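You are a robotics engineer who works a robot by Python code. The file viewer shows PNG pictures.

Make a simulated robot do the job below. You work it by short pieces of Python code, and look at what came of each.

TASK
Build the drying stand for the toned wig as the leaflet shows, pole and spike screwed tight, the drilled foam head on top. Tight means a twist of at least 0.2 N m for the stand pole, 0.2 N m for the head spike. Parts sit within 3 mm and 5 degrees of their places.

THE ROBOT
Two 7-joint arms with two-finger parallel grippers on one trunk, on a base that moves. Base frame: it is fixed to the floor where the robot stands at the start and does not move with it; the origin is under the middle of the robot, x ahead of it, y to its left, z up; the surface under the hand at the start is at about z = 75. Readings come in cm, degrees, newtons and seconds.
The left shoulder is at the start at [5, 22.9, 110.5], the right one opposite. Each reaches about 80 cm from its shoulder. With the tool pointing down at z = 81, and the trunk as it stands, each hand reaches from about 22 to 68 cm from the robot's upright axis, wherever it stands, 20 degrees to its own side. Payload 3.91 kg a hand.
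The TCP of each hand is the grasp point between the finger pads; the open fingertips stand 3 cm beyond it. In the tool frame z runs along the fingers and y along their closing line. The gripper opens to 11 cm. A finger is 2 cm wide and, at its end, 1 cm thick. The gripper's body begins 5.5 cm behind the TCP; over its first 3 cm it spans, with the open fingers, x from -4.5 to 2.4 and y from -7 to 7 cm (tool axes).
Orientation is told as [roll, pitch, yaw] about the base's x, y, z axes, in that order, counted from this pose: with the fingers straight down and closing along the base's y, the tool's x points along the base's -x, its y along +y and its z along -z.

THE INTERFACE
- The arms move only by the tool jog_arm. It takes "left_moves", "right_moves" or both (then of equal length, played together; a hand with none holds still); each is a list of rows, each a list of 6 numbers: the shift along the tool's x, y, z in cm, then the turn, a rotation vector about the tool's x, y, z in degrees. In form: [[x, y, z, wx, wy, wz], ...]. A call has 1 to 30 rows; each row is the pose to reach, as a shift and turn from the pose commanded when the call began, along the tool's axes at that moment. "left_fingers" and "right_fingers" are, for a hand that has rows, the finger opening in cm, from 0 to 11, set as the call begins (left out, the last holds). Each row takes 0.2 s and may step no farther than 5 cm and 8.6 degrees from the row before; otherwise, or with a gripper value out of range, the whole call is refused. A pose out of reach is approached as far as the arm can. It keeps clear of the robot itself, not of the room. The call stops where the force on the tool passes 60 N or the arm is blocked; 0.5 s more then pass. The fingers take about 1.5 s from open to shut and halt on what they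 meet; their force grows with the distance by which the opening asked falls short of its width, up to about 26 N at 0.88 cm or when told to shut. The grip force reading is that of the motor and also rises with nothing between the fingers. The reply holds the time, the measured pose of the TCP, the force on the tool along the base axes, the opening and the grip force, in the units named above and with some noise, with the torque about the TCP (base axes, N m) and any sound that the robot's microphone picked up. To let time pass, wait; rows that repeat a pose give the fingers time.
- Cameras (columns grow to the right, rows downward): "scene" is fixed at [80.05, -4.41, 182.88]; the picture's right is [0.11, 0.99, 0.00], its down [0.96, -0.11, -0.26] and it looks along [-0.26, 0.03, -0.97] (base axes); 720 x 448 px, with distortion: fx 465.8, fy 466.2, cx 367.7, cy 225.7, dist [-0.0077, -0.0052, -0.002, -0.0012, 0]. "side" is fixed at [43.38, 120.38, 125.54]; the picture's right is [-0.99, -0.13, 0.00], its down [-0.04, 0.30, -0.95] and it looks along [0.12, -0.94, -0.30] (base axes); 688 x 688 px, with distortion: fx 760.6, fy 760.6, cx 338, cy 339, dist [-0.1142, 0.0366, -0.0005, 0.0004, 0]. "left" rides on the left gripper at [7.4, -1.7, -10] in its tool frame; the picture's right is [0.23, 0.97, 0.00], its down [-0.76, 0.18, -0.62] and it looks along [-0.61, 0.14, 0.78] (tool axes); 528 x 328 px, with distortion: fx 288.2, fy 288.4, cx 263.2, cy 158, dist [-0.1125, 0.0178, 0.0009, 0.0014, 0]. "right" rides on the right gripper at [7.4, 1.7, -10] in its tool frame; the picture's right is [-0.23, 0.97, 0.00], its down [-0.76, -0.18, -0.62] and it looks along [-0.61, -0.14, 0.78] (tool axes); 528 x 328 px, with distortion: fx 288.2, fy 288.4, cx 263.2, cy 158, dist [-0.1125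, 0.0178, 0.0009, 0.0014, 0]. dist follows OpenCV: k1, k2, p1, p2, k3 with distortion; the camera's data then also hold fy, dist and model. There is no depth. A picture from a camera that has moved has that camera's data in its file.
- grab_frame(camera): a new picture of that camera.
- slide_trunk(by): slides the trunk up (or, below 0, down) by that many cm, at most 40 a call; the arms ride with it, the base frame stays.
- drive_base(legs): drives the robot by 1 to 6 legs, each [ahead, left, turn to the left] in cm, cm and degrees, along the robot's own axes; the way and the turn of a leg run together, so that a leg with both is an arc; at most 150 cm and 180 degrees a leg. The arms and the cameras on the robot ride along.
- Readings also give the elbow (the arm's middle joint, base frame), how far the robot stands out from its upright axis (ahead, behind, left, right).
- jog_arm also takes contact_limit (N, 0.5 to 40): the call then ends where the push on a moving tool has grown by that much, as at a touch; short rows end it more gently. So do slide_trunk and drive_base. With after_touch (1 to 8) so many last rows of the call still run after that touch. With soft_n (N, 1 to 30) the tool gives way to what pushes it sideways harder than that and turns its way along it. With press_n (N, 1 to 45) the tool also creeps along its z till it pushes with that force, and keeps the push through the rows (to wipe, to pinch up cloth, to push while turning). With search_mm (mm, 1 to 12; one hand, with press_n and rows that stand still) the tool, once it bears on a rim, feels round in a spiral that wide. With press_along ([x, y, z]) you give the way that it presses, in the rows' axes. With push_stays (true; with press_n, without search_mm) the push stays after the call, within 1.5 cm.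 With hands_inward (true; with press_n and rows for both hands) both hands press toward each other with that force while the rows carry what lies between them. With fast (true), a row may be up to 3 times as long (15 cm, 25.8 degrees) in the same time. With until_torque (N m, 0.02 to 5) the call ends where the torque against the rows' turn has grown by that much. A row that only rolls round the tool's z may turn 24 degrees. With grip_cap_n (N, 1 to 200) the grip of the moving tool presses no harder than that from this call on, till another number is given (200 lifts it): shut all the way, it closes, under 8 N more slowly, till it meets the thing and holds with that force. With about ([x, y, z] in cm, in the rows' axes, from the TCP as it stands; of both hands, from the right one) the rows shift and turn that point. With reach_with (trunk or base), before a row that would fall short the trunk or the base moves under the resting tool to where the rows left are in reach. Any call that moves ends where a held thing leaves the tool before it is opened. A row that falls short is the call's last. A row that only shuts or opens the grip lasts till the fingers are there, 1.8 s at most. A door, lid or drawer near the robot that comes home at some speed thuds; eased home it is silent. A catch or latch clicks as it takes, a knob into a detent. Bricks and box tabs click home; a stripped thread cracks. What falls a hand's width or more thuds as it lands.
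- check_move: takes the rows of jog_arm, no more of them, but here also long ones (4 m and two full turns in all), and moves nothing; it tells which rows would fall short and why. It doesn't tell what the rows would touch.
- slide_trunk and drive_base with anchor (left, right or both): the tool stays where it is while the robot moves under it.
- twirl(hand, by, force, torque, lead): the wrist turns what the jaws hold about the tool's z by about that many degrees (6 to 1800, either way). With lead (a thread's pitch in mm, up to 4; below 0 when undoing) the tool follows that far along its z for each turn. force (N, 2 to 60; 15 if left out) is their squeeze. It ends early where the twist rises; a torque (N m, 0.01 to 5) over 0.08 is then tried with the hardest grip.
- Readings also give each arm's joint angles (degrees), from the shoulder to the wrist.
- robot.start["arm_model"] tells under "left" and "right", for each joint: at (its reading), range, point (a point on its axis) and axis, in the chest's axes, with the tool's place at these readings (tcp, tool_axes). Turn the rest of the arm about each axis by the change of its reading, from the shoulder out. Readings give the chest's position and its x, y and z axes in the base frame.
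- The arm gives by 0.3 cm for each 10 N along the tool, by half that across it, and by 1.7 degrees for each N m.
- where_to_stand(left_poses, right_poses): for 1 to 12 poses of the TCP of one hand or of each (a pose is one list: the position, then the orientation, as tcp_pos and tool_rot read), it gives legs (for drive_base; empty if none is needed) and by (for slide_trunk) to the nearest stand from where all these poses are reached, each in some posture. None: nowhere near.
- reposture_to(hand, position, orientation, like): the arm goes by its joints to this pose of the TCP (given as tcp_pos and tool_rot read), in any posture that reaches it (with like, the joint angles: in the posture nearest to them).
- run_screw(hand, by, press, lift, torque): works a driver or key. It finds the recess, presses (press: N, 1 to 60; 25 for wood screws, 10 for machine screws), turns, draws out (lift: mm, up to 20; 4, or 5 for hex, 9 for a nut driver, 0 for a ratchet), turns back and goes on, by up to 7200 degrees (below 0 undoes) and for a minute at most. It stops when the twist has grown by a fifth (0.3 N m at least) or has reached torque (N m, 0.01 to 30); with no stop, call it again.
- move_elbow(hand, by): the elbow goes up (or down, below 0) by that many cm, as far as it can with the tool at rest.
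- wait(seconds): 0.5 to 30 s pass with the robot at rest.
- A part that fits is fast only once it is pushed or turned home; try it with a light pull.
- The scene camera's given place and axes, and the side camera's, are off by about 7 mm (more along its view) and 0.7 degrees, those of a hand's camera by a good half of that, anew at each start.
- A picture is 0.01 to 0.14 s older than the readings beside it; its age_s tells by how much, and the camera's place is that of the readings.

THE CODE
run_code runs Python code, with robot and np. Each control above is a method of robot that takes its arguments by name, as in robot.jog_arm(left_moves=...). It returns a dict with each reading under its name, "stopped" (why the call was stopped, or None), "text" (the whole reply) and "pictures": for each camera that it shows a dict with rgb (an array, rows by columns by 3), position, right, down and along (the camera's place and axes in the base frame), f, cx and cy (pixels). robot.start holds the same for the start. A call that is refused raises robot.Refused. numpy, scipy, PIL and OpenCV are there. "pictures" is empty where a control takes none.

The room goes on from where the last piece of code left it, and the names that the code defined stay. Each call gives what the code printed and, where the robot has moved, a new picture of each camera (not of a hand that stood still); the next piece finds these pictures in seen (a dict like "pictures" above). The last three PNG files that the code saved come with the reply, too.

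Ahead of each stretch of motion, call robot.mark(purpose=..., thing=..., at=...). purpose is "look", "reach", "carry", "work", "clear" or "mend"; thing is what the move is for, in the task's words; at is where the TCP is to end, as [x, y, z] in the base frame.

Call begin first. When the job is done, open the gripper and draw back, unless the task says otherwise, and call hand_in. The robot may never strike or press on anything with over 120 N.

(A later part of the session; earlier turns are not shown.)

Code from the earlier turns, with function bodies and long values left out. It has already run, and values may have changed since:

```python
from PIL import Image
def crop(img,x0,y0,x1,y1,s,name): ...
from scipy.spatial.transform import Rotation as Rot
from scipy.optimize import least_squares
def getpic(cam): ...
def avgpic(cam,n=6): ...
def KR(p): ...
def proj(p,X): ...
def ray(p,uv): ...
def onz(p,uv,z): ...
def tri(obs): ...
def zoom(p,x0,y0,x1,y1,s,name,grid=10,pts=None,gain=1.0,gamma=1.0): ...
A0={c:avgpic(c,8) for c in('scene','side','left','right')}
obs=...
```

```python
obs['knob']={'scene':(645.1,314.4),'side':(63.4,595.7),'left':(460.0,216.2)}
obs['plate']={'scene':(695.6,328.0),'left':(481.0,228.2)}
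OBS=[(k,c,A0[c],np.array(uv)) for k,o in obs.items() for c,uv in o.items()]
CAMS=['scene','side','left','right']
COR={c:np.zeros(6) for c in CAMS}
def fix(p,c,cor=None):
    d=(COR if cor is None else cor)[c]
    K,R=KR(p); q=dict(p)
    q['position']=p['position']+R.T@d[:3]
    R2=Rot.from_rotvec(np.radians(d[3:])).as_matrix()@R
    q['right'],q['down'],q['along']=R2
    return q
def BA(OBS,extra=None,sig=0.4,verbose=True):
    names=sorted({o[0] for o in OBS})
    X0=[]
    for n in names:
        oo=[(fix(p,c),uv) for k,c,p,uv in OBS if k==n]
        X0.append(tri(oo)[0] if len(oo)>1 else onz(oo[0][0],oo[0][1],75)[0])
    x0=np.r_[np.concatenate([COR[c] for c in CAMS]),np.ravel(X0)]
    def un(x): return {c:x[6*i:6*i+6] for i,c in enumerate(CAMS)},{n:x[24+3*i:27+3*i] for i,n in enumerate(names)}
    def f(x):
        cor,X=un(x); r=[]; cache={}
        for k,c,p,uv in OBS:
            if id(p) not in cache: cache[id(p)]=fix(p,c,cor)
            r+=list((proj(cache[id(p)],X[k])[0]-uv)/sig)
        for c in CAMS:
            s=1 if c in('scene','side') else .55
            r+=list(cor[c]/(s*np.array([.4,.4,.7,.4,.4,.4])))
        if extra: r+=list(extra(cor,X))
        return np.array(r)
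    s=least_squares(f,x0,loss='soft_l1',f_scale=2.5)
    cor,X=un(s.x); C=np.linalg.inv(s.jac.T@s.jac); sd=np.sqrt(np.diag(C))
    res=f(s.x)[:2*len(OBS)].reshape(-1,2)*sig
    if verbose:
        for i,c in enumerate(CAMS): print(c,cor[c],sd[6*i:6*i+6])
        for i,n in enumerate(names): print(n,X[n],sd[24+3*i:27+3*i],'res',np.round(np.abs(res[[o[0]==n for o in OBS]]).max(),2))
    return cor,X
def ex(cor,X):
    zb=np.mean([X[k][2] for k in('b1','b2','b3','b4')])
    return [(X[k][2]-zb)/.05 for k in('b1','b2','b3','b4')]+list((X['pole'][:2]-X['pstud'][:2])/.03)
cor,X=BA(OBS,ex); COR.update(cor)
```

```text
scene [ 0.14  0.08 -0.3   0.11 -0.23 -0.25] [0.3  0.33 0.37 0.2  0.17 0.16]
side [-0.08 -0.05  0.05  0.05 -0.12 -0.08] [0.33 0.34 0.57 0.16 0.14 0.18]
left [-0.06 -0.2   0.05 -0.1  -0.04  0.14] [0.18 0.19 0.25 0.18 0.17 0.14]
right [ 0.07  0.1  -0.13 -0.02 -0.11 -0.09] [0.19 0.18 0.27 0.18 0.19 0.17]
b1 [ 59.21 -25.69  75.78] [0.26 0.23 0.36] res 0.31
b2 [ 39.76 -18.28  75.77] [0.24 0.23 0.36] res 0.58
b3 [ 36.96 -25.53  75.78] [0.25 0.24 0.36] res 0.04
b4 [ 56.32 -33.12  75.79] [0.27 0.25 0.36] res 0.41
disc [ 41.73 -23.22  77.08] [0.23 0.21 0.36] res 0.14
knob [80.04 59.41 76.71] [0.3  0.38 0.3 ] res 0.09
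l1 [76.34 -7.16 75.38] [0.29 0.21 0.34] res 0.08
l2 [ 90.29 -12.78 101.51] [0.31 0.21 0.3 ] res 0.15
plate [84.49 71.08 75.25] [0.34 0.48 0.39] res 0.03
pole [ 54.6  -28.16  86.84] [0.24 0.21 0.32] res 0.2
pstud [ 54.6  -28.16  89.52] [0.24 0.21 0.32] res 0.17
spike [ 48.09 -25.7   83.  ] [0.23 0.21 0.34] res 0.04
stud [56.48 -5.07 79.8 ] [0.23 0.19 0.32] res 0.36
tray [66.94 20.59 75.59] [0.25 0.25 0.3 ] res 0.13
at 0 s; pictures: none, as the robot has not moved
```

```python
from scipy.ndimage import map_coordinates, gaussian_filter
F0={c:fix(A0[c],c) for c in CAMS}
def circ(c,r,n=120,a0=0,a1=360):
    a=np.radians(np.linspace(a0,a1,n,endpoint=False))
    return np.c_[c[0]+r*np.cos(a),c[1]+r*np.sin(a),np.full(n,c[2])]
def px(u,v,x0,y0,s): return (x0+(u+.5)/s-.5,y0+(v+.5)/s-.5)
def atplane(p,uv,c):
    # intersect ray with vertical plane through c facing the camera -> (lateral offset, z)
    d=ray(p,uv); n=np.array(c[:2])-p['position'][:2]; n=n/np.linalg.norm(n); n3=np.r_[n,0]
    t=((np.r_[c[:2],0]-p['position'])@n3)/(d@n3); Q=p['position']+d*t[:,None]
    lat=np.array([n[1],-n[0]])
    return np.c_[(Q[:,:2]-c[:2])@lat,Q[:,2]]
S=F0['side']
print('stud',atplane(S,[px(*q,300,275,7) for q in[(369,690),(406,690),(385,733),(387,655),(64,800),(707,800)]],X['stud']))
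print('pole',atplane(S,[px(*q,300,275,7) for q in[(494,200),(579,200),(490,510),(574,510),(532,512),(523,110),(554,110),(530,462)]],X['pole']))
print('spike',atplane(S,[px(*q,300,275,7) for q in[(733,318),(778,318),(711,420),(797,420),(708,550),(792,550),(730,497)]],X['spike']))
print('disc',atplane(S,[px(*q,300,275,7) for q in[(870,552),(1075,552),(870,580),(959,549),(986,549)]],X['disc']))
print('tray',atplane(S,[px(*q,170,395,6) for q in[(80,300),(1066,272),(500,345),(659,340),(557,334),(600,334)]],X['tray']))
tr=X['tray']; st=X['stud']
def over(cam,curves,box,s,name,F=None,**k):
    p=(F or F0)[cam]; pts=np.vstack([proj(p,c) for c in curves]); return zoom(p,*box,s,name,pts=pts,**k)
cur=[circ([*tr[:2],77.7],11.7),circ([*tr[:2],75.0],11.1),circ([*tr[:2],75.6],1.9,30),circ([*st[:2],76.0],8.0),circ([*st[:2],75],8.0)]
over('side',cur,(170,355,410,500),5,'a.png'); over('scene',cur,(305,200,535,345),5,'b.png'); over('left',cur,(130,0,420,200),4,'c.png');
```

```text
stud [[-0.43 78.83]
 [ 0.5  78.84]
 [-0.02 77.68]
 [ 0.02 79.77]
 [-8.18 75.79]
 [ 8.17 75.92]]
pole [[-1.23 85.5 ]
 [ 1.23 85.53]
 [-1.23 76.05]
 [ 1.24 76.09]
 [ 0.01 76.01]
 [-0.43 88.19]
 [ 0.47 88.2 ]
 [-0.08 77.56]]
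spike [[-0.66 82.9 ]
 [ 0.62 82.93]
 [-1.21 79.84]
 [ 1.24 79.91]
 [-1.2  75.9 ]
 [ 1.22 75.97]
 [-0.61 77.53]]
disc [[-2.89 76.85]
 [ 2.87 77.11]
 [-2.86 76.01]
 [-0.38 77.06]
 [ 0.38 77.09]]
tray [[-12.14  77.08]
 [ 12.1   76.7 ]
 [ -1.96  75.39]
 [  1.96  75.34]
 [ -0.55  75.62]
 [  0.51  75.57]]
at 0 s; pictures: a.png, b.png, c.png
```

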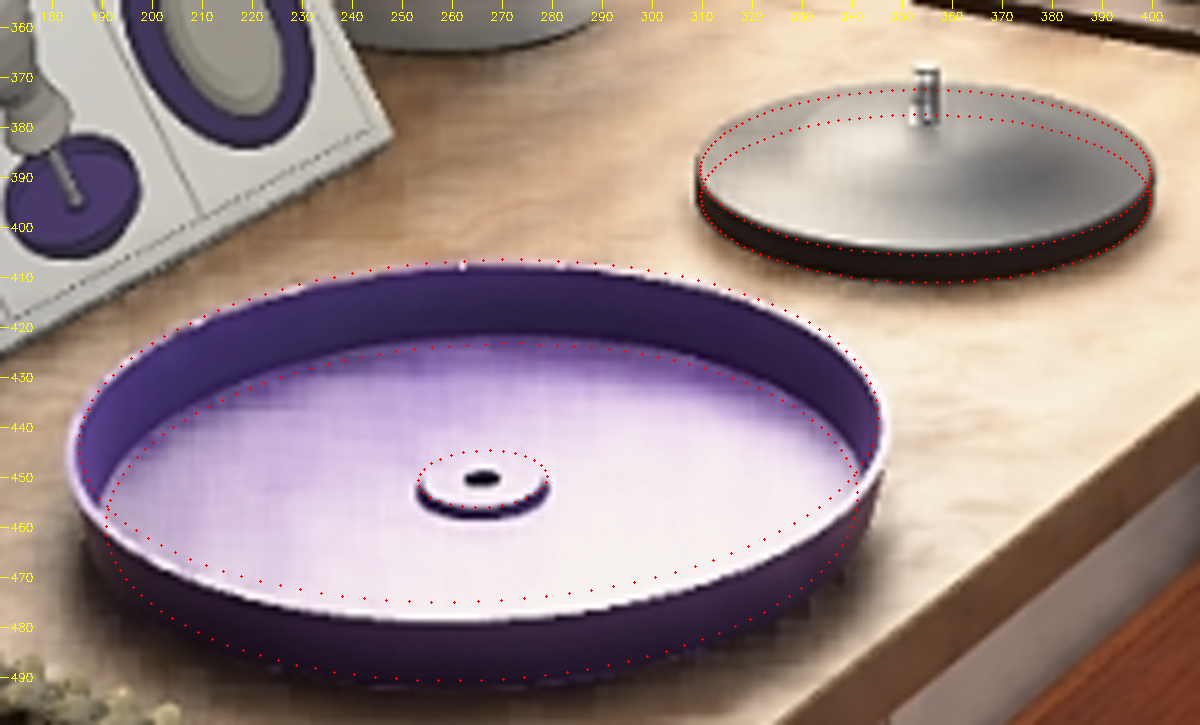

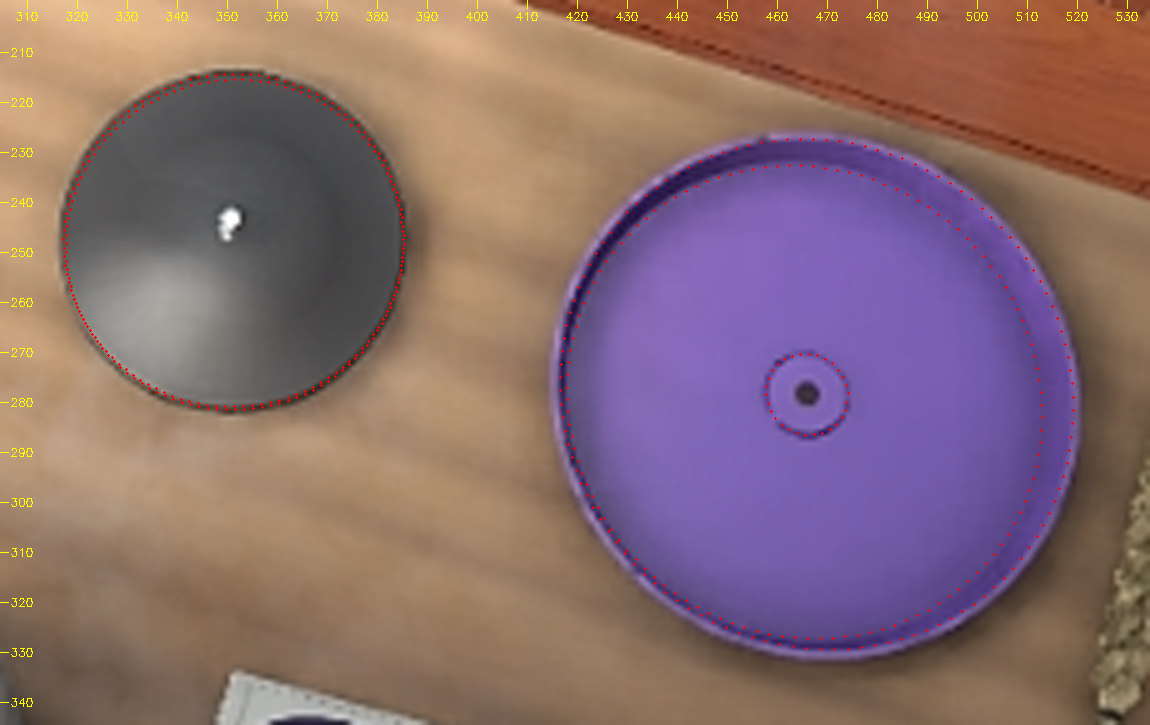

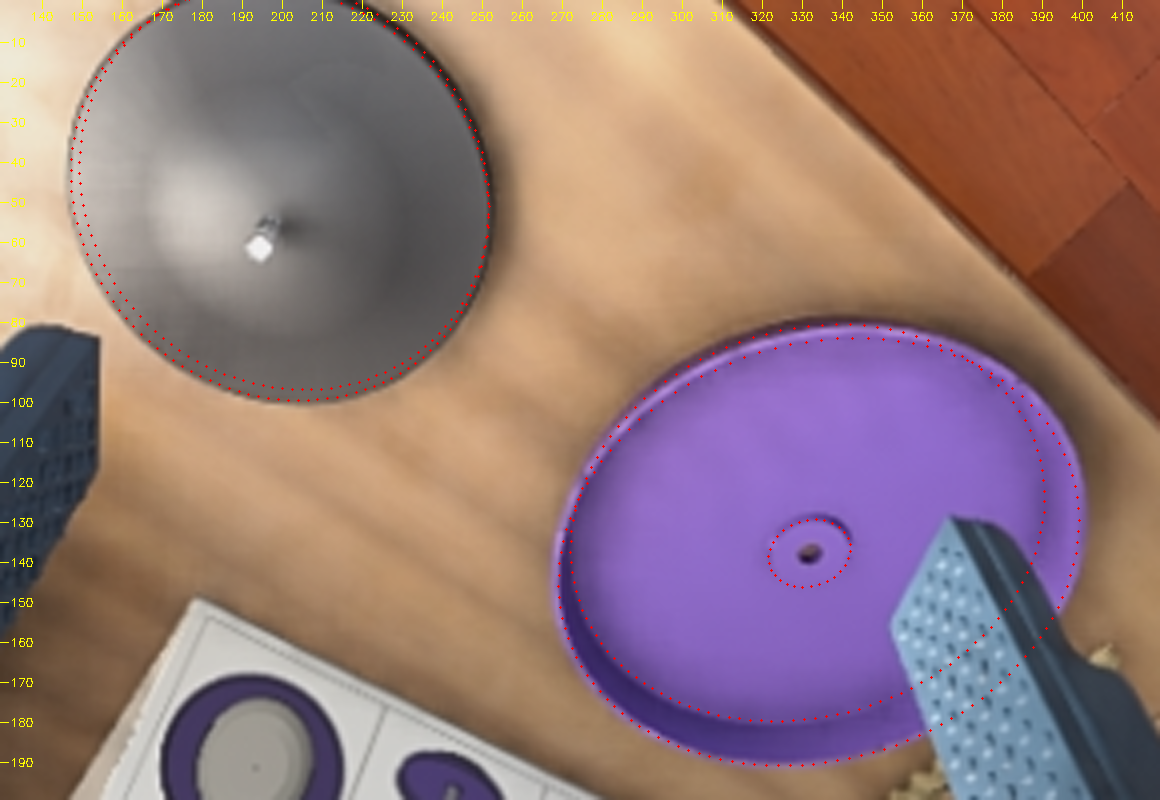

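```python
S=F0['side']
for z in (100,101,102,103): print(z,onz(F0['scene'],(253.6,351.4),z))
H=np.array([80.7,-25.0,75])
L=[(248,370),(256,290),(290,218),(350,163),(420,130),(500,125),(580,131),(660,170),(720,215),(770,295),(790,450),(788,590),(760,660),(700,710),(660,755),(655,780),(668,840),(722,910),(728,935),(376,850),(384,780),(385,710),(330,610),(280,505)]
print(np.c_[np.array(L),atplane(S,[px(*q,170,200,6) for q in L],H)])
# head foot rim in right camera
foot=[px(*q,240,0,5) for q in[(318,1035),(290,995),(284,950),(300,905),(340,865),(390,840),(450,832),(510,848),(548,880),(563,930),(553,990)]]
for z in (75,75.5,76):
    Q=onz(F0['right'],foot,z)[:,:2]
    s=least_squares(lambda x:np.hypot(*(Q-x[:2]).T)-x[2],[80,-25,5]); print(z,s.x,s.fun)
fs=[px(*q,170,200,6) for q in[(420,987),(480,992),(540,992),(600,988),(660,976),(705,958)]]
print(onz(S,fs,75))
print('edge',onz(F0['scene'],[(157,123),(340,178),(577,255),(715,292),(42,335)],75))
zoom(A0['side'],215,300,305,375,12,'a.png',gain=1.3)
zoom(A0['side'],175,425,235,495,14,'b.png',gamma=.7)
zoom(A0['side'],310,420,360,490,14,'c.png',gamma=.7);
```

```text
100 [[ 78.16 -23.62 100.  ]]
101 [[ 78.18 -23.39 101.  ]]
102 [[ 78.21 -23.16 102.  ]]
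103 [[ 78.23 -22.93 103.  ]]
[[248.   370.    -6.75  94.36]
 [256.   290.    -6.36  97.04]
 [290.   218.    -5.14  99.4 ]
 [350.   163.    -3.11 101.17]
 [420.   130.    -0.78 102.2 ]
 [500.   125.     1.83 102.3 ]
 [580.   131.     4.45 102.04]
 [660.   170.     7.05 100.68]
 [720.   215.     9.01  99.14]
 [770.   295.    10.62  96.4 ]
 [790.   450.    11.22  91.09]
 [788.   590.    11.08  86.22]
 [760.   660.    10.08  83.79]
 [700.   710.     8.    82.09]
 [660.   755.     6.59  80.53]
 [655.   780.     6.4   79.64]
 [668.   840.     6.79  77.47]
 [722.   910.     8.6   74.84]
 [728.   935.     8.79  73.91]
 [376.   850.    -3.22  77.51]
 [384.   780.    -2.84  80.  ]
 [385.   710.    -2.71  82.49]
 [330.   610.    -4.41  86.06]
 [280.   505.    -5.91  89.74]]
75 [ 78.34 -22.89   6.5 ] [ 0.37 -0.17 -0.32 -0.18  0.05  0.27  0.3   0.05 -0.21 -0.41  0.27]
75.5 [ 77.82 -22.92   6.43] [ 0.37 -0.17 -0.32 -0.17  0.04  0.26  0.29  0.05 -0.21 -0.41  0.27]
76 [ 77.3  -22.95   6.36] [ 0.36 -0.17 -0.32 -0.17  0.04  0.26  0.29  0.05 -0.21 -0.4   0.26]
[[ 80.7  -17.62  75.  ]
 [ 78.62 -17.39  75.  ]
 [ 76.65 -17.64  75.  ]
 [ 74.78 -18.28  75.  ]
 [ 73.05 -19.69  75.  ]
 [ 71.91 -21.65  75.  ]]
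edge [[ 18.42 -50.78  75.  ]
 [ 38.64  -5.97  75.  ]
 [ 64.51  47.92  75.  ]
 [ 77.06  78.26  75.  ]
 [ 68.51 -76.91  75.  ]]
at 0 s; pictures: a.png, b.png, c.png
```

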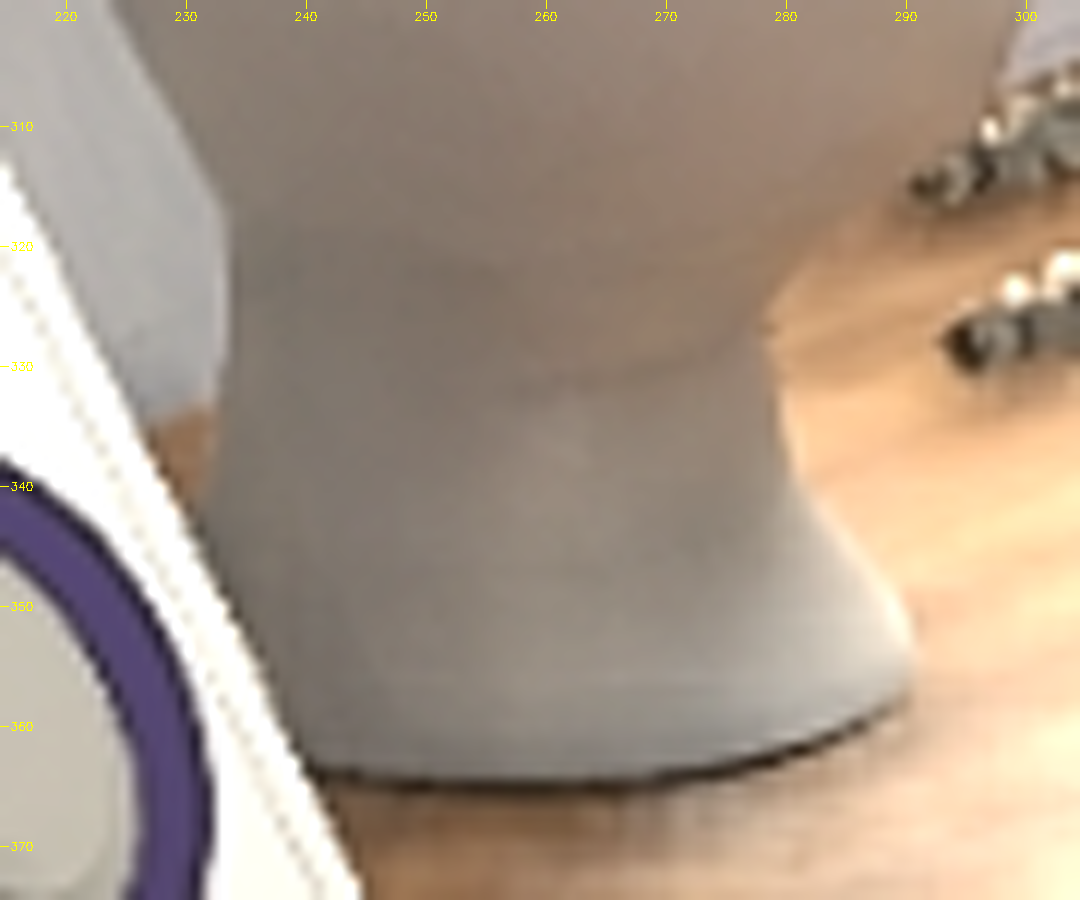

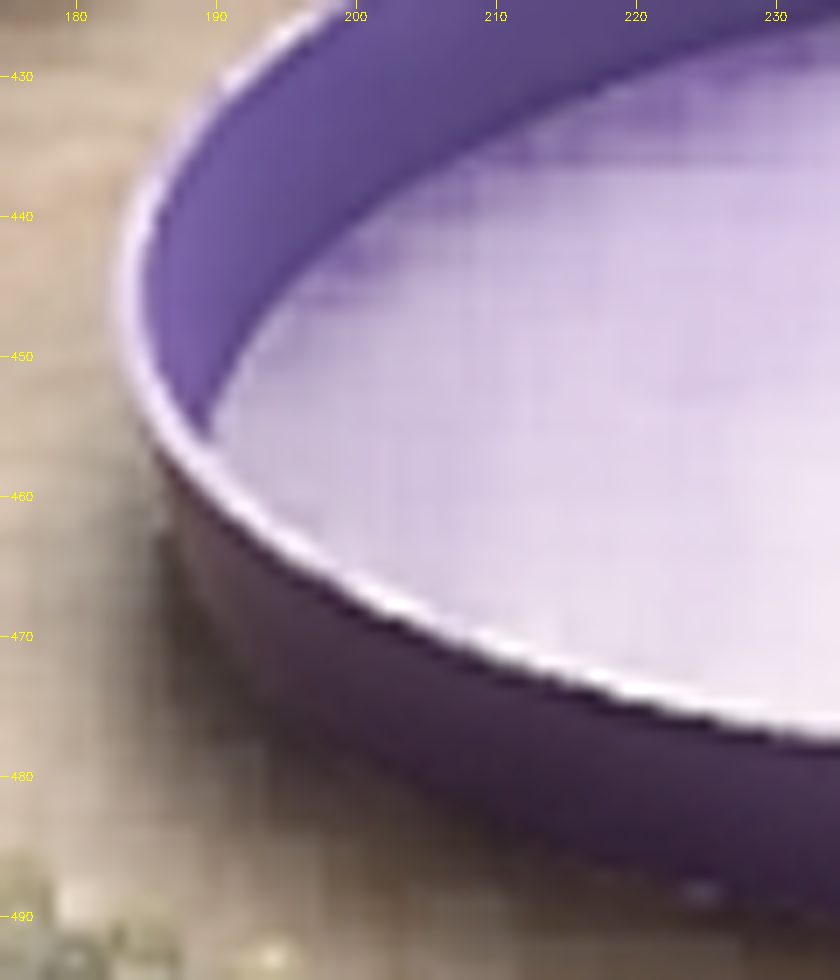

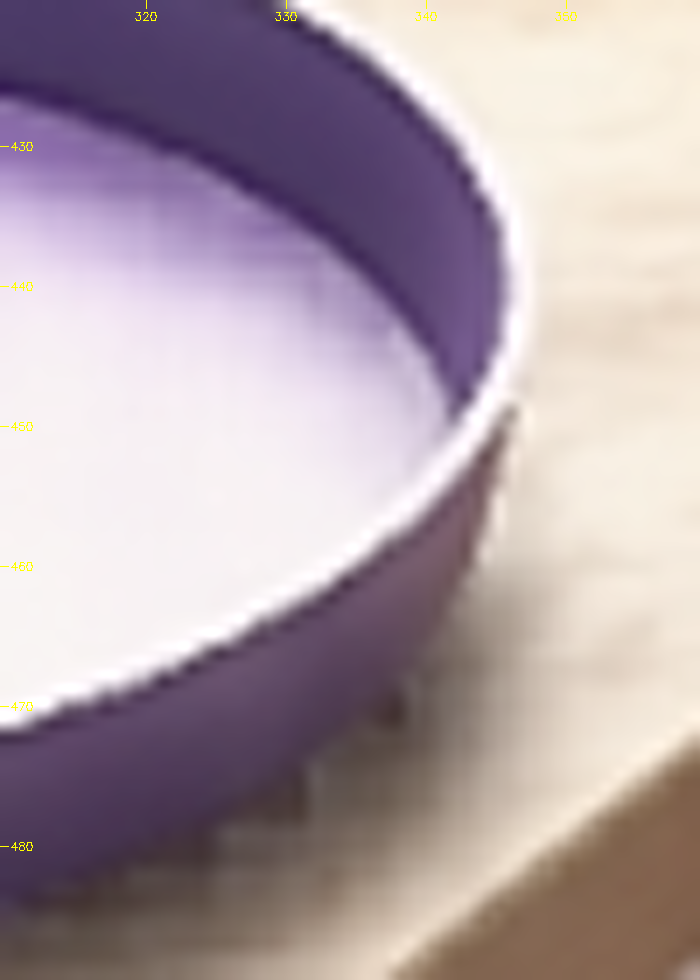

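```python
def edgepts(p,curve,w=2.5,sign=0,vec=None,thr=4,sm=0.6):
    # curve: 3D points in order; look along the image normal for the strongest edge
    img=p['rgb'].astype(float)
    uv=proj(p,curve); t=np.gradient(uv,axis=0); t/=np.linalg.norm(t,axis=1,keepdims=True); n=np.c_[t[:,1],-t[:,0]]
    s=np.arange(-w,w+.01,.1); out=[]
    ch=[gaussian_filter(img[...,i],sm) for i in range(3)]
    for q,nn in zip(uv,n):
        xy=q+s[:,None]*nn
        if xy.min()<1 or xy[:,0].max()>img.shape[1]-2 or xy[:,1].max()>img.shape[0]-2: out.append([np.nan]*2); continue
        pr=np.stack([map_coordinates(c,[xy[:,1],xy[:,0]],order=3,prefilter=False) for c in ch],1)
        g=np.gradient(pr,.1,axis=0)
        m=np.linalg.norm(g,axis=1) if vec is None else np.abs(g@np.array(vec))
        i=np.argmax(m)
        out.append(xy[i] if (0<i<len(s)-1 and m[i]>thr) else [np.nan]*2)
    return np.array(out)
def fitcirc(sets,x0,fixed={}):
    def f(x):
        x=x.copy()
        for k,v in fixed.items(): x[k]=v
        r=[]
        for p,uv in sets:
            uv=uv[~np.isnan(uv[:,0])]
            c=proj(p,circ(x[:3],x[3],720)); d=uv[:,None]-c[None]; i=np.argmin((d**2).sum(2),1)
            t=c[(i+1)%720]-c[i-1]; t/=np.linalg.norm(t,axis=1,keepdims=True)
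            dd=uv-c[i]; r+=list(dd[:,0]*t[:,1]-dd[:,1]*t[:,0])
        return np.array(r)
    s=least_squares(f,x0,loss='soft_l1',f_scale=.3,diff_step=1e-5); x=s.x
    for k,v in fixed.items(): x[k]=v
    return x,np.median(np.abs(s.fun)),len(s.fun)
pv=[.35,-.8,.45]
o=[(F0['scene'],edgepts(F0['scene'],circ([*tr[:2],77.45],12.0),vec=[-.7,0,.7])),(F0['left'],edgepts(F0['left'],circ([*tr[:2],77.45],12.0,60,-60,40),vec=[-.7,0,.7])),(F0['side'],edgepts(F0['side'],circ([*tr[:2],77.45],12.0,60,20,130),w=1.5))]
print('outer top',fitcirc(o,[*tr[:2],77.45,12]))
o=[(F0['side'],edgepts(F0['side'],circ([*tr[:2],77.45],11.75,90,150,380),w=1.5))]
print('inner top',fitcirc(o,[*tr[:2],77.45,11.75],{0:tr[0],1:tr[1]}))
o=[(F0['side'],edgepts(F0['side'],circ([*tr[:2],75.2],11.25,90,200,360),w=2.5)),(F0['scene'],edgepts(F0['scene'],circ([*tr[:2],75.2],11.25,40,170,250),w=1.5,thr=2)),(F0['left'],edgepts(F0['left'],circ([*tr[:2],75.2],11.25,40,-70,20),w=2,thr=2))]
print('inner bottom',fitcirc(o,[*tr[:2],75.2,11.25],{0:tr[0],1:tr[1]}))
o=[(F0['scene'],edgepts(F0['scene'],circ([*st[:2],76.2],8.15,90,90,270),w=2)),(F0['left'],edgepts(F0['left'],circ([*st[:2],76.2],8.15,60,-90,40))),(F0['side'],edgepts(F0['side'],circ([*st[:2],76.2],8.15,60,30,160),w=1.5)),(F0['right'],edgepts(F0['right'],circ([*st[:2],76.2],8.15,60,30,120),w=1.5))]
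print('base',fitcirc(o,[*st[:2],76.2,8.15]))

R0=np.diag([-1.,1,-1])
def Rt(rpy): return Rot.from_euler('xyz',rpy,degrees=True).as_matrix()@R0
def rpy(R): return Rot.from_matrix(R@R0.T).as_euler('xyz',degrees=True)
def Rz(a): return Rot.from_euler('z',a,degrees=True).as_matrix()
def Rv(v): return Rot.from_rotvec(np.radians(v)).as_matrix()
LAST=robot.start
CMD={h:(np.array(LAST[h+'_tcp_pos']),Rt(LAST[h+'_tool_rot'])) for h in('left','right')}
def meas(h,r=None):
    r=r or LAST
    return np.array(r[h+'_tcp_pos']),Rt(r[h+'_tool_rot'])
def torows(h,poses,start=None):
    p0,Q0=start or CMD[h]
    return [[float(v) for v in np.r_[Q0.T@(p-p0),np.degrees(Rot.from_matrix(Q0.T@Q).as_rotvec())]] for p,Q in poses]
from scipy.spatial.transform import Slerp
from scipy.ndimage import gaussian_filter1d
def path(start,wps,vmax=3.5,wmax=7.0,n=None,blend=2.0,ease=True):
    W=[start]+list(wps); Pp=np.array([w[0] for w in W],float); RR=Rot.from_matrix([w[1] for w in W])
    seg=np.maximum(np.maximum(np.linalg.norm(np.diff(Pp,axis=0),axis=1)/vmax,np.degrees((RR[:-1].inv()*RR[1:]).magnitude())/wmax),1e-4)
    T=np.r_[0,np.cumsum(seg)]; N=600; tt=np.linspace(0,T[-1],N)
    pp=np.stack([np.interp(tt,T,Pp[:,i]) for i in range(3)],1)
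    if len(W)>2 and blend>0:
        sg=blend/vmax/(T[-1]/N)/2; k=min(int(4*sg)+1,N-1)
        ext=np.vstack([2*pp[0]-pp[k:0:-1],pp,2*pp[-1]-pp[-2:-k-2:-1]]); pp=gaussian_filter1d(ext,sg,axis=0,mode='nearest')[k:-k]
    sl=Slerp(T,RR)
    if n is None: n=max(int(np.ceil(T[-1]*(1.18 if ease else 1)))+(1 if ease else 0),2)
    u=np.arange(1,n+1)/n
    if ease:
        a=.18; v=1/(1-a); u=np.where(u<a,v*u*u/(2*a),np.where(u>1-a,1-v*(1-u)**2/(2*a),v*(u-a/2)))
    ts=np.clip(u*T[-1],0,T[-1])
    out=[(np.array([np.interp(t,tt,pp[:,i]) for i in range(3)]),sl(t).as_matrix()) for t in ts]
    out[-1]=(Pp[-1].copy(),W[-1][1]); return out
def show(r,hands=('left','right')):
    print('t',r['time_s'],'stopped:',r['stopped'])
    for h in hands:
        if h+'_tcp_pos' in r: print(' ',h,r[h+'_tcp_pos'],r[h+'_tool_rot'],'F',r[h+'_ft_force'],'T',r[h+'_ft_torque'],'w',r[h+'_grip_width'],'gf',r[h+'_finger_force'],'q',r[h+'_joint angles'],'elb',r[h+'_elbow'])
    ex={k:v for k,v in r.items() if not k.startswith(('left_','right_')) and k not in('text','pictures','time_s','stopped','chest axes','stands out')}
    print('  ',ex)
def go(left=None,right=None,lf=None,rf=None,text=False,**kw):
    global LAST
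    a={}
    if left: a['left_moves']=torows('left',left)
    if right: a['right_moves']=torows('right',right)
    if lf is not None: a['left_fingers']=lf
    if rf is not None: a['right_fingers']=rf
    r=robot.jog_arm(**a,**kw); LAST={**LAST,**r}
    for h,ps in(('left',left),('right',right)):
        if ps: CMD[h]=ps[-1] if (r['stopped'] is None and 'press_n' not in kw and 'soft_n' not in kw) else meas(h)
    if text: print(r['text'])
    else: show(r,[h for h,ps in(('left',left),('right',right)) if ps])
    return r
def chk(left=None,right=None):
    a={}
    if left: a['left_moves']=torows('left',left)
    if right: a['right_moves']=torows('right',right)
    r=robot.check_move(**a); print(r['text']); return r
```

```text
outer top (array([66.91, 20.58, 77.35, 12.12]), np.float64(0.07249414581824361), 240)
inner top (array([66.94, 20.59, 77.41, 11.79]), np.float64(0.16914433676304286), 83)
inner bottom (array([66.94, 20.59, 75.23, 11.2 ]), np.float64(0.12061721611042779), 154)
base (array([56.45, -5.06, 76.27,  8.13]), np.float64(0.1187314082147547), 270)
at 0 s; pictures: none, as the robot has not moved
```

```python
def rimpose(c,phi,ztip,lean=15.0,back=0.0,rtop=11.95,ztop=77.4):
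    e=np.array([np.cos(np.radians(phi)),np.sin(np.radians(phi)),0]); s,co=np.sin(np.radians(lean)),np.cos(np.radians(lean))
    z=-e*s+np.array([0,0,-co]); y=e*co+np.array([0,0,-s]); x=np.cross(y,z)
    tip=np.r_[c[:2],0]+e*(rtop-(ztop-ztip)*s/co)+[0,0,ztip]
    return tip-z*(3+back),np.c_[x,y,z]
TC=np.array([66.92,20.58]); ST=np.array([56.46,-5.06])
for phi in(135,155):
    g=rimpose(TC,phi,75.8); pre=rimpose(TC,phi,75.8,back=6)
    pl=(g[0]+np.r_[ST-TC,2.6],g[1])
    print(phi,g[0],rpy(g[1]),pl[0])
    chk(left=[pre,g,(g[0]+[0,0,7],g[1]),(pl[0]+[0,0,4],g[1]),pl])
r=robot.where_to_stand(left_poses=[[*g[0],*rpy(g[1])],[*pl[0],*rpy(g[1])]],right_poses=[[54.6,-28.2,86,0,0,0],[56.5,-5,89,0,0,0],[41.7,-23.2,79,0,0,0],[56.5,-5,100,0,0,0]]); print(r['text'])
```

```text
135 [58.22 29.28 78.7 ] [-15.   0.  45.] [47.76  3.64 81.3 ]
every row is in reach
155 [55.77 25.78 78.7 ] [-15.   0.  65.] [45.31  0.14 81.3 ]
every row is in reach
legs: [[7.5, 7.5, 0.0]]
by: 0.0
at 0 s; pictures: scene, side
```

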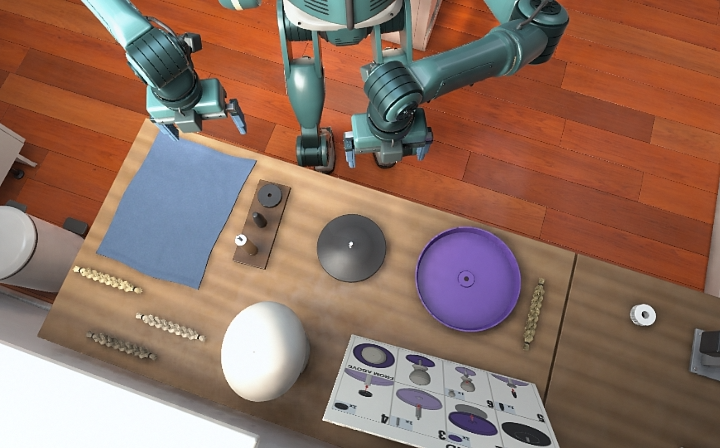

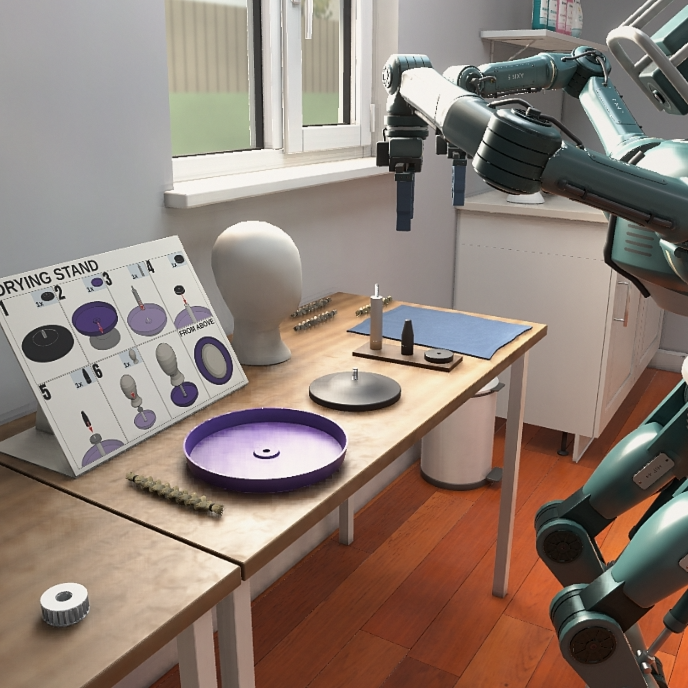

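```python
I=Rt([0,0,0])
chk(right=[(np.array(p,float),I) for p in([54.6,-28.2,86],[56.5,-5,92],[56.5,-5,88],[41.7,-23.2,79],[56.5,-5,96],[48,-25.7,80],[56.5,-5,100])])
PHI=150
g=rimpose(TC,PHI,75.8); pre=rimpose(TC,PHI,75.8,back=5.5)
robot.mark(purpose='reach',thing='drip tray',at=[float(v) for v in g[0]])
far=rimpose(TC,PHI,75.8,back=13)
ps=path(CMD['left'],[(far[0],Rv(-0.08*np.degrees(Rot.from_matrix(g[1]@CMD['left'][1].T).as_rotvec()))@g[1]),pre],blend=6)
print(len(ps))
r=go(left=ps,lf=2.2)
```

```text
right hand would fall short: row 1, 2, 3, 4, 5, 6, 7 (row 1: joint 1, 2 at its end (1 is at the shoulder); short by 0.5 cm and 0.0 degrees; another posture of the arm reaches the last pose; with reach_with the robot looks for a place from which the rows are in reach)
15
t 3.4 stopped: None
  left [54.92, 27.47, 83.9] [-14.9, 0.4, 60.1] F [0.3, 0.6, -0.4] T [0.03, 0.02, -0.02] w 2.26 gf 0.0 q [81.7, 51.3, -92.6, 87.1, -96.2, 65.9, -83.1] elb [26.03, 45.81, 107.39]
   {"left joints allow a turn about the tool's z of": [90.0, -250.0], 'trunk travel left (down, up)': [-32.5, 17.8], 'robot x, y, heading': [0.23, 0.19, 0.2], 'chest position': [0.02, -0.0, 110.4]}
at 3 s; pictures: scene, left, side
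```

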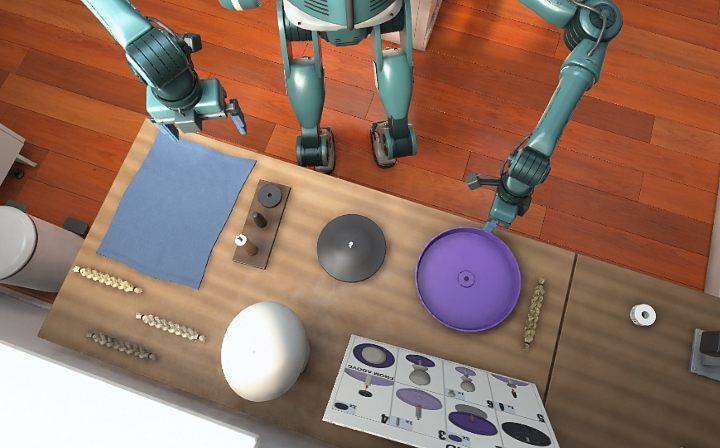

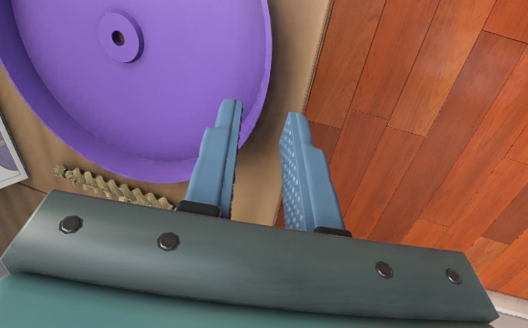

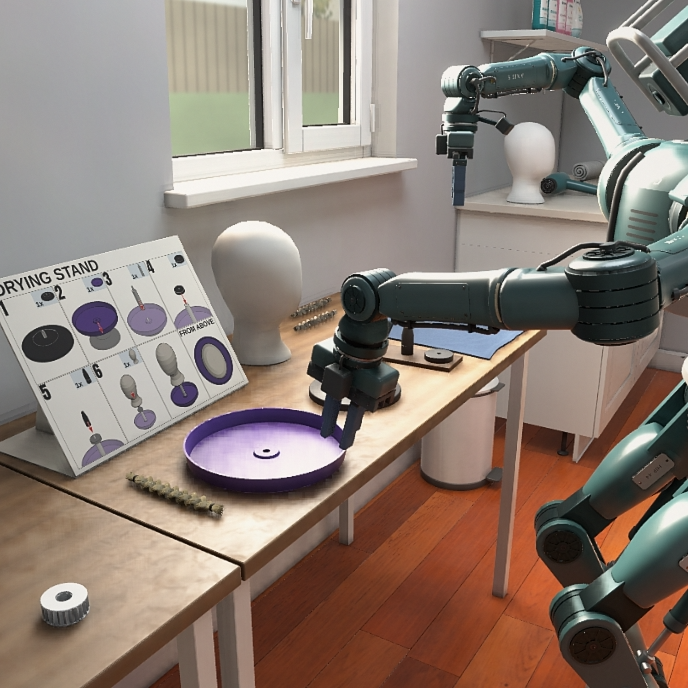

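```python
A1={c:avgpic(c,6) for c in('scene','side','left')}
def still(n=8):
    rs=[robot.grab_frame(camera='left') for _ in range(1)]
    return rs[0]
r=robot.grab_frame(camera='left'); print(r.keys()); print(r['text'])
pL,RL=meas('left')
def tips(p,R,w):
    return np.array([p+R@np.array([x,s*(w/2+t),3]) for s in(-1,1) for t in(0,1) for x in(-.6,.6)])
T=tips(pL,RL,2.26)
F1={c:fix(A1[c],c) for c in A1}
cur=[circ([*TC,77.4],12.1),circ([*TC,75.6],1.95,30),circ([*TC,75.6],.5,16),T]
over('left',cur,(80,0,340,160),4,'a.png',F=F1); over('side',cur,(300,395,380,465),12,'b.png',F=F1,gamma=.7); over('scene',cur,(460,195,520,250),14,'c.png',F=F1);
```

```text
dict_keys(['stopped', 'text', 'taken', 'pictures'])
taken
at 3 s; pictures: a.png, b.png, c.png
```

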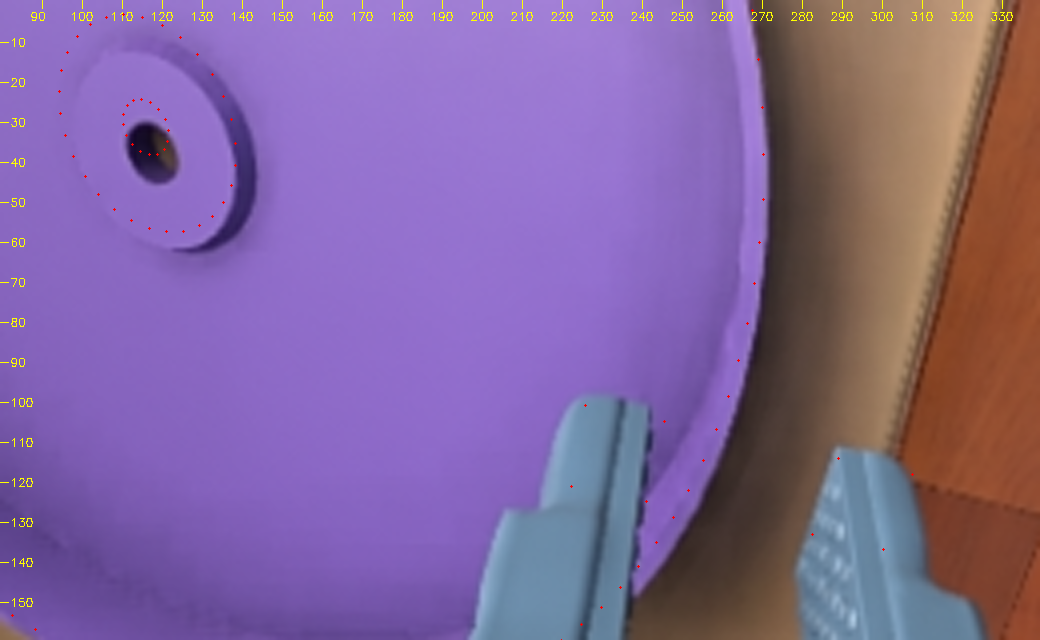

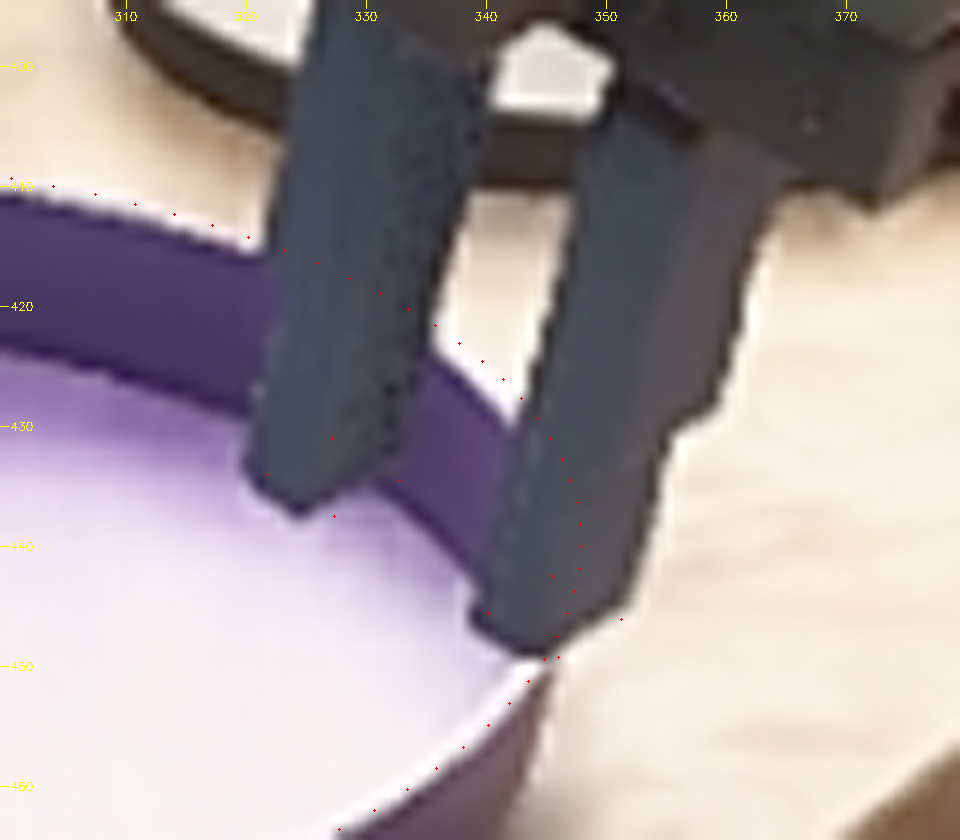

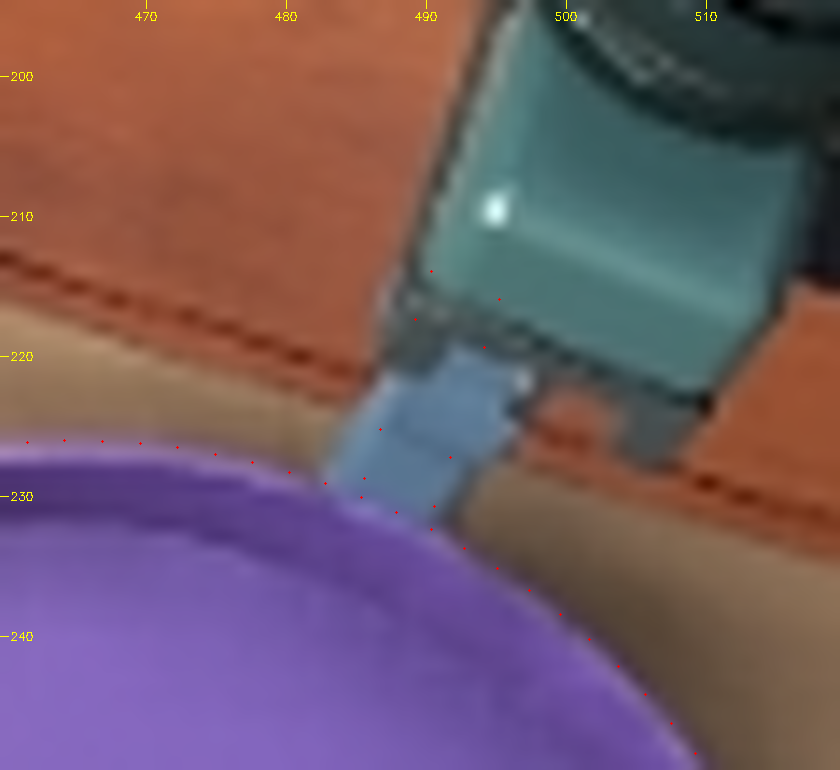

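```python
ps=[getpic('left') for _ in range(6)]
print(np.array([q['position'] for q in ps]).std(0), np.array([q['along'] for q in ps]).std(0)*57.3)
print(A1['left']['position'],pL+RL@np.array([7.4,-1.7,-10]))
print(RL.T@(A1['left']['position']-pL), RL.T@A1['left']['along'],RL.T@A1['left']['right'])
p0,Q0=meas('left',robot.start); np.set_printoptions(precision=3)
print(Q0.T@(A0['left']['position']-p0),Q0.T@A0['left']['along'],Q0.T@A0['left']['right'])
p0,Q0=meas('right',robot.start)
print(Q0.T@(A0['right']['position']-p0),Q0.T@A0['right']['along'],Q0.T@A0['right']['right'])
a=zoom(A1['left'],205,85,325,165,8,None); b=zoom(A0['left'],110,70,170,150,8,None);c=zoom(A0['left'],340,110,400,190,8,None)
Image.fromarray(np.vstack([a,np.hstack([b,c])])).save('a.png')
b=zoom(A0['right'],120,110,190,190,8,None);c=zoom(A0['right'],350,65,420,145,8,None)
Image.fromarray(np.hstack([b,c])).save('b.png')
zoom(A1['left'],0,120,200,230,6,'c.png');
```

```text
[0. 0. 0.] [0. 0. 0.]
[50.51 21.6  94.11] [50.46 21.58 94.05]
[  7.36  -1.75 -10.05] [-0.61  0.14  0.78] [0.23 0.97 0.  ]
[ 7.34  -1.663 -9.963] [-0.606  0.14   0.783] [0.228 0.974 0.002]
[  7.329   1.693 -10.093] [-0.605 -0.142  0.783] [-0.229  0.973 -0.   ]
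at 3 s; pictures: a.png, b.png, c.png
```

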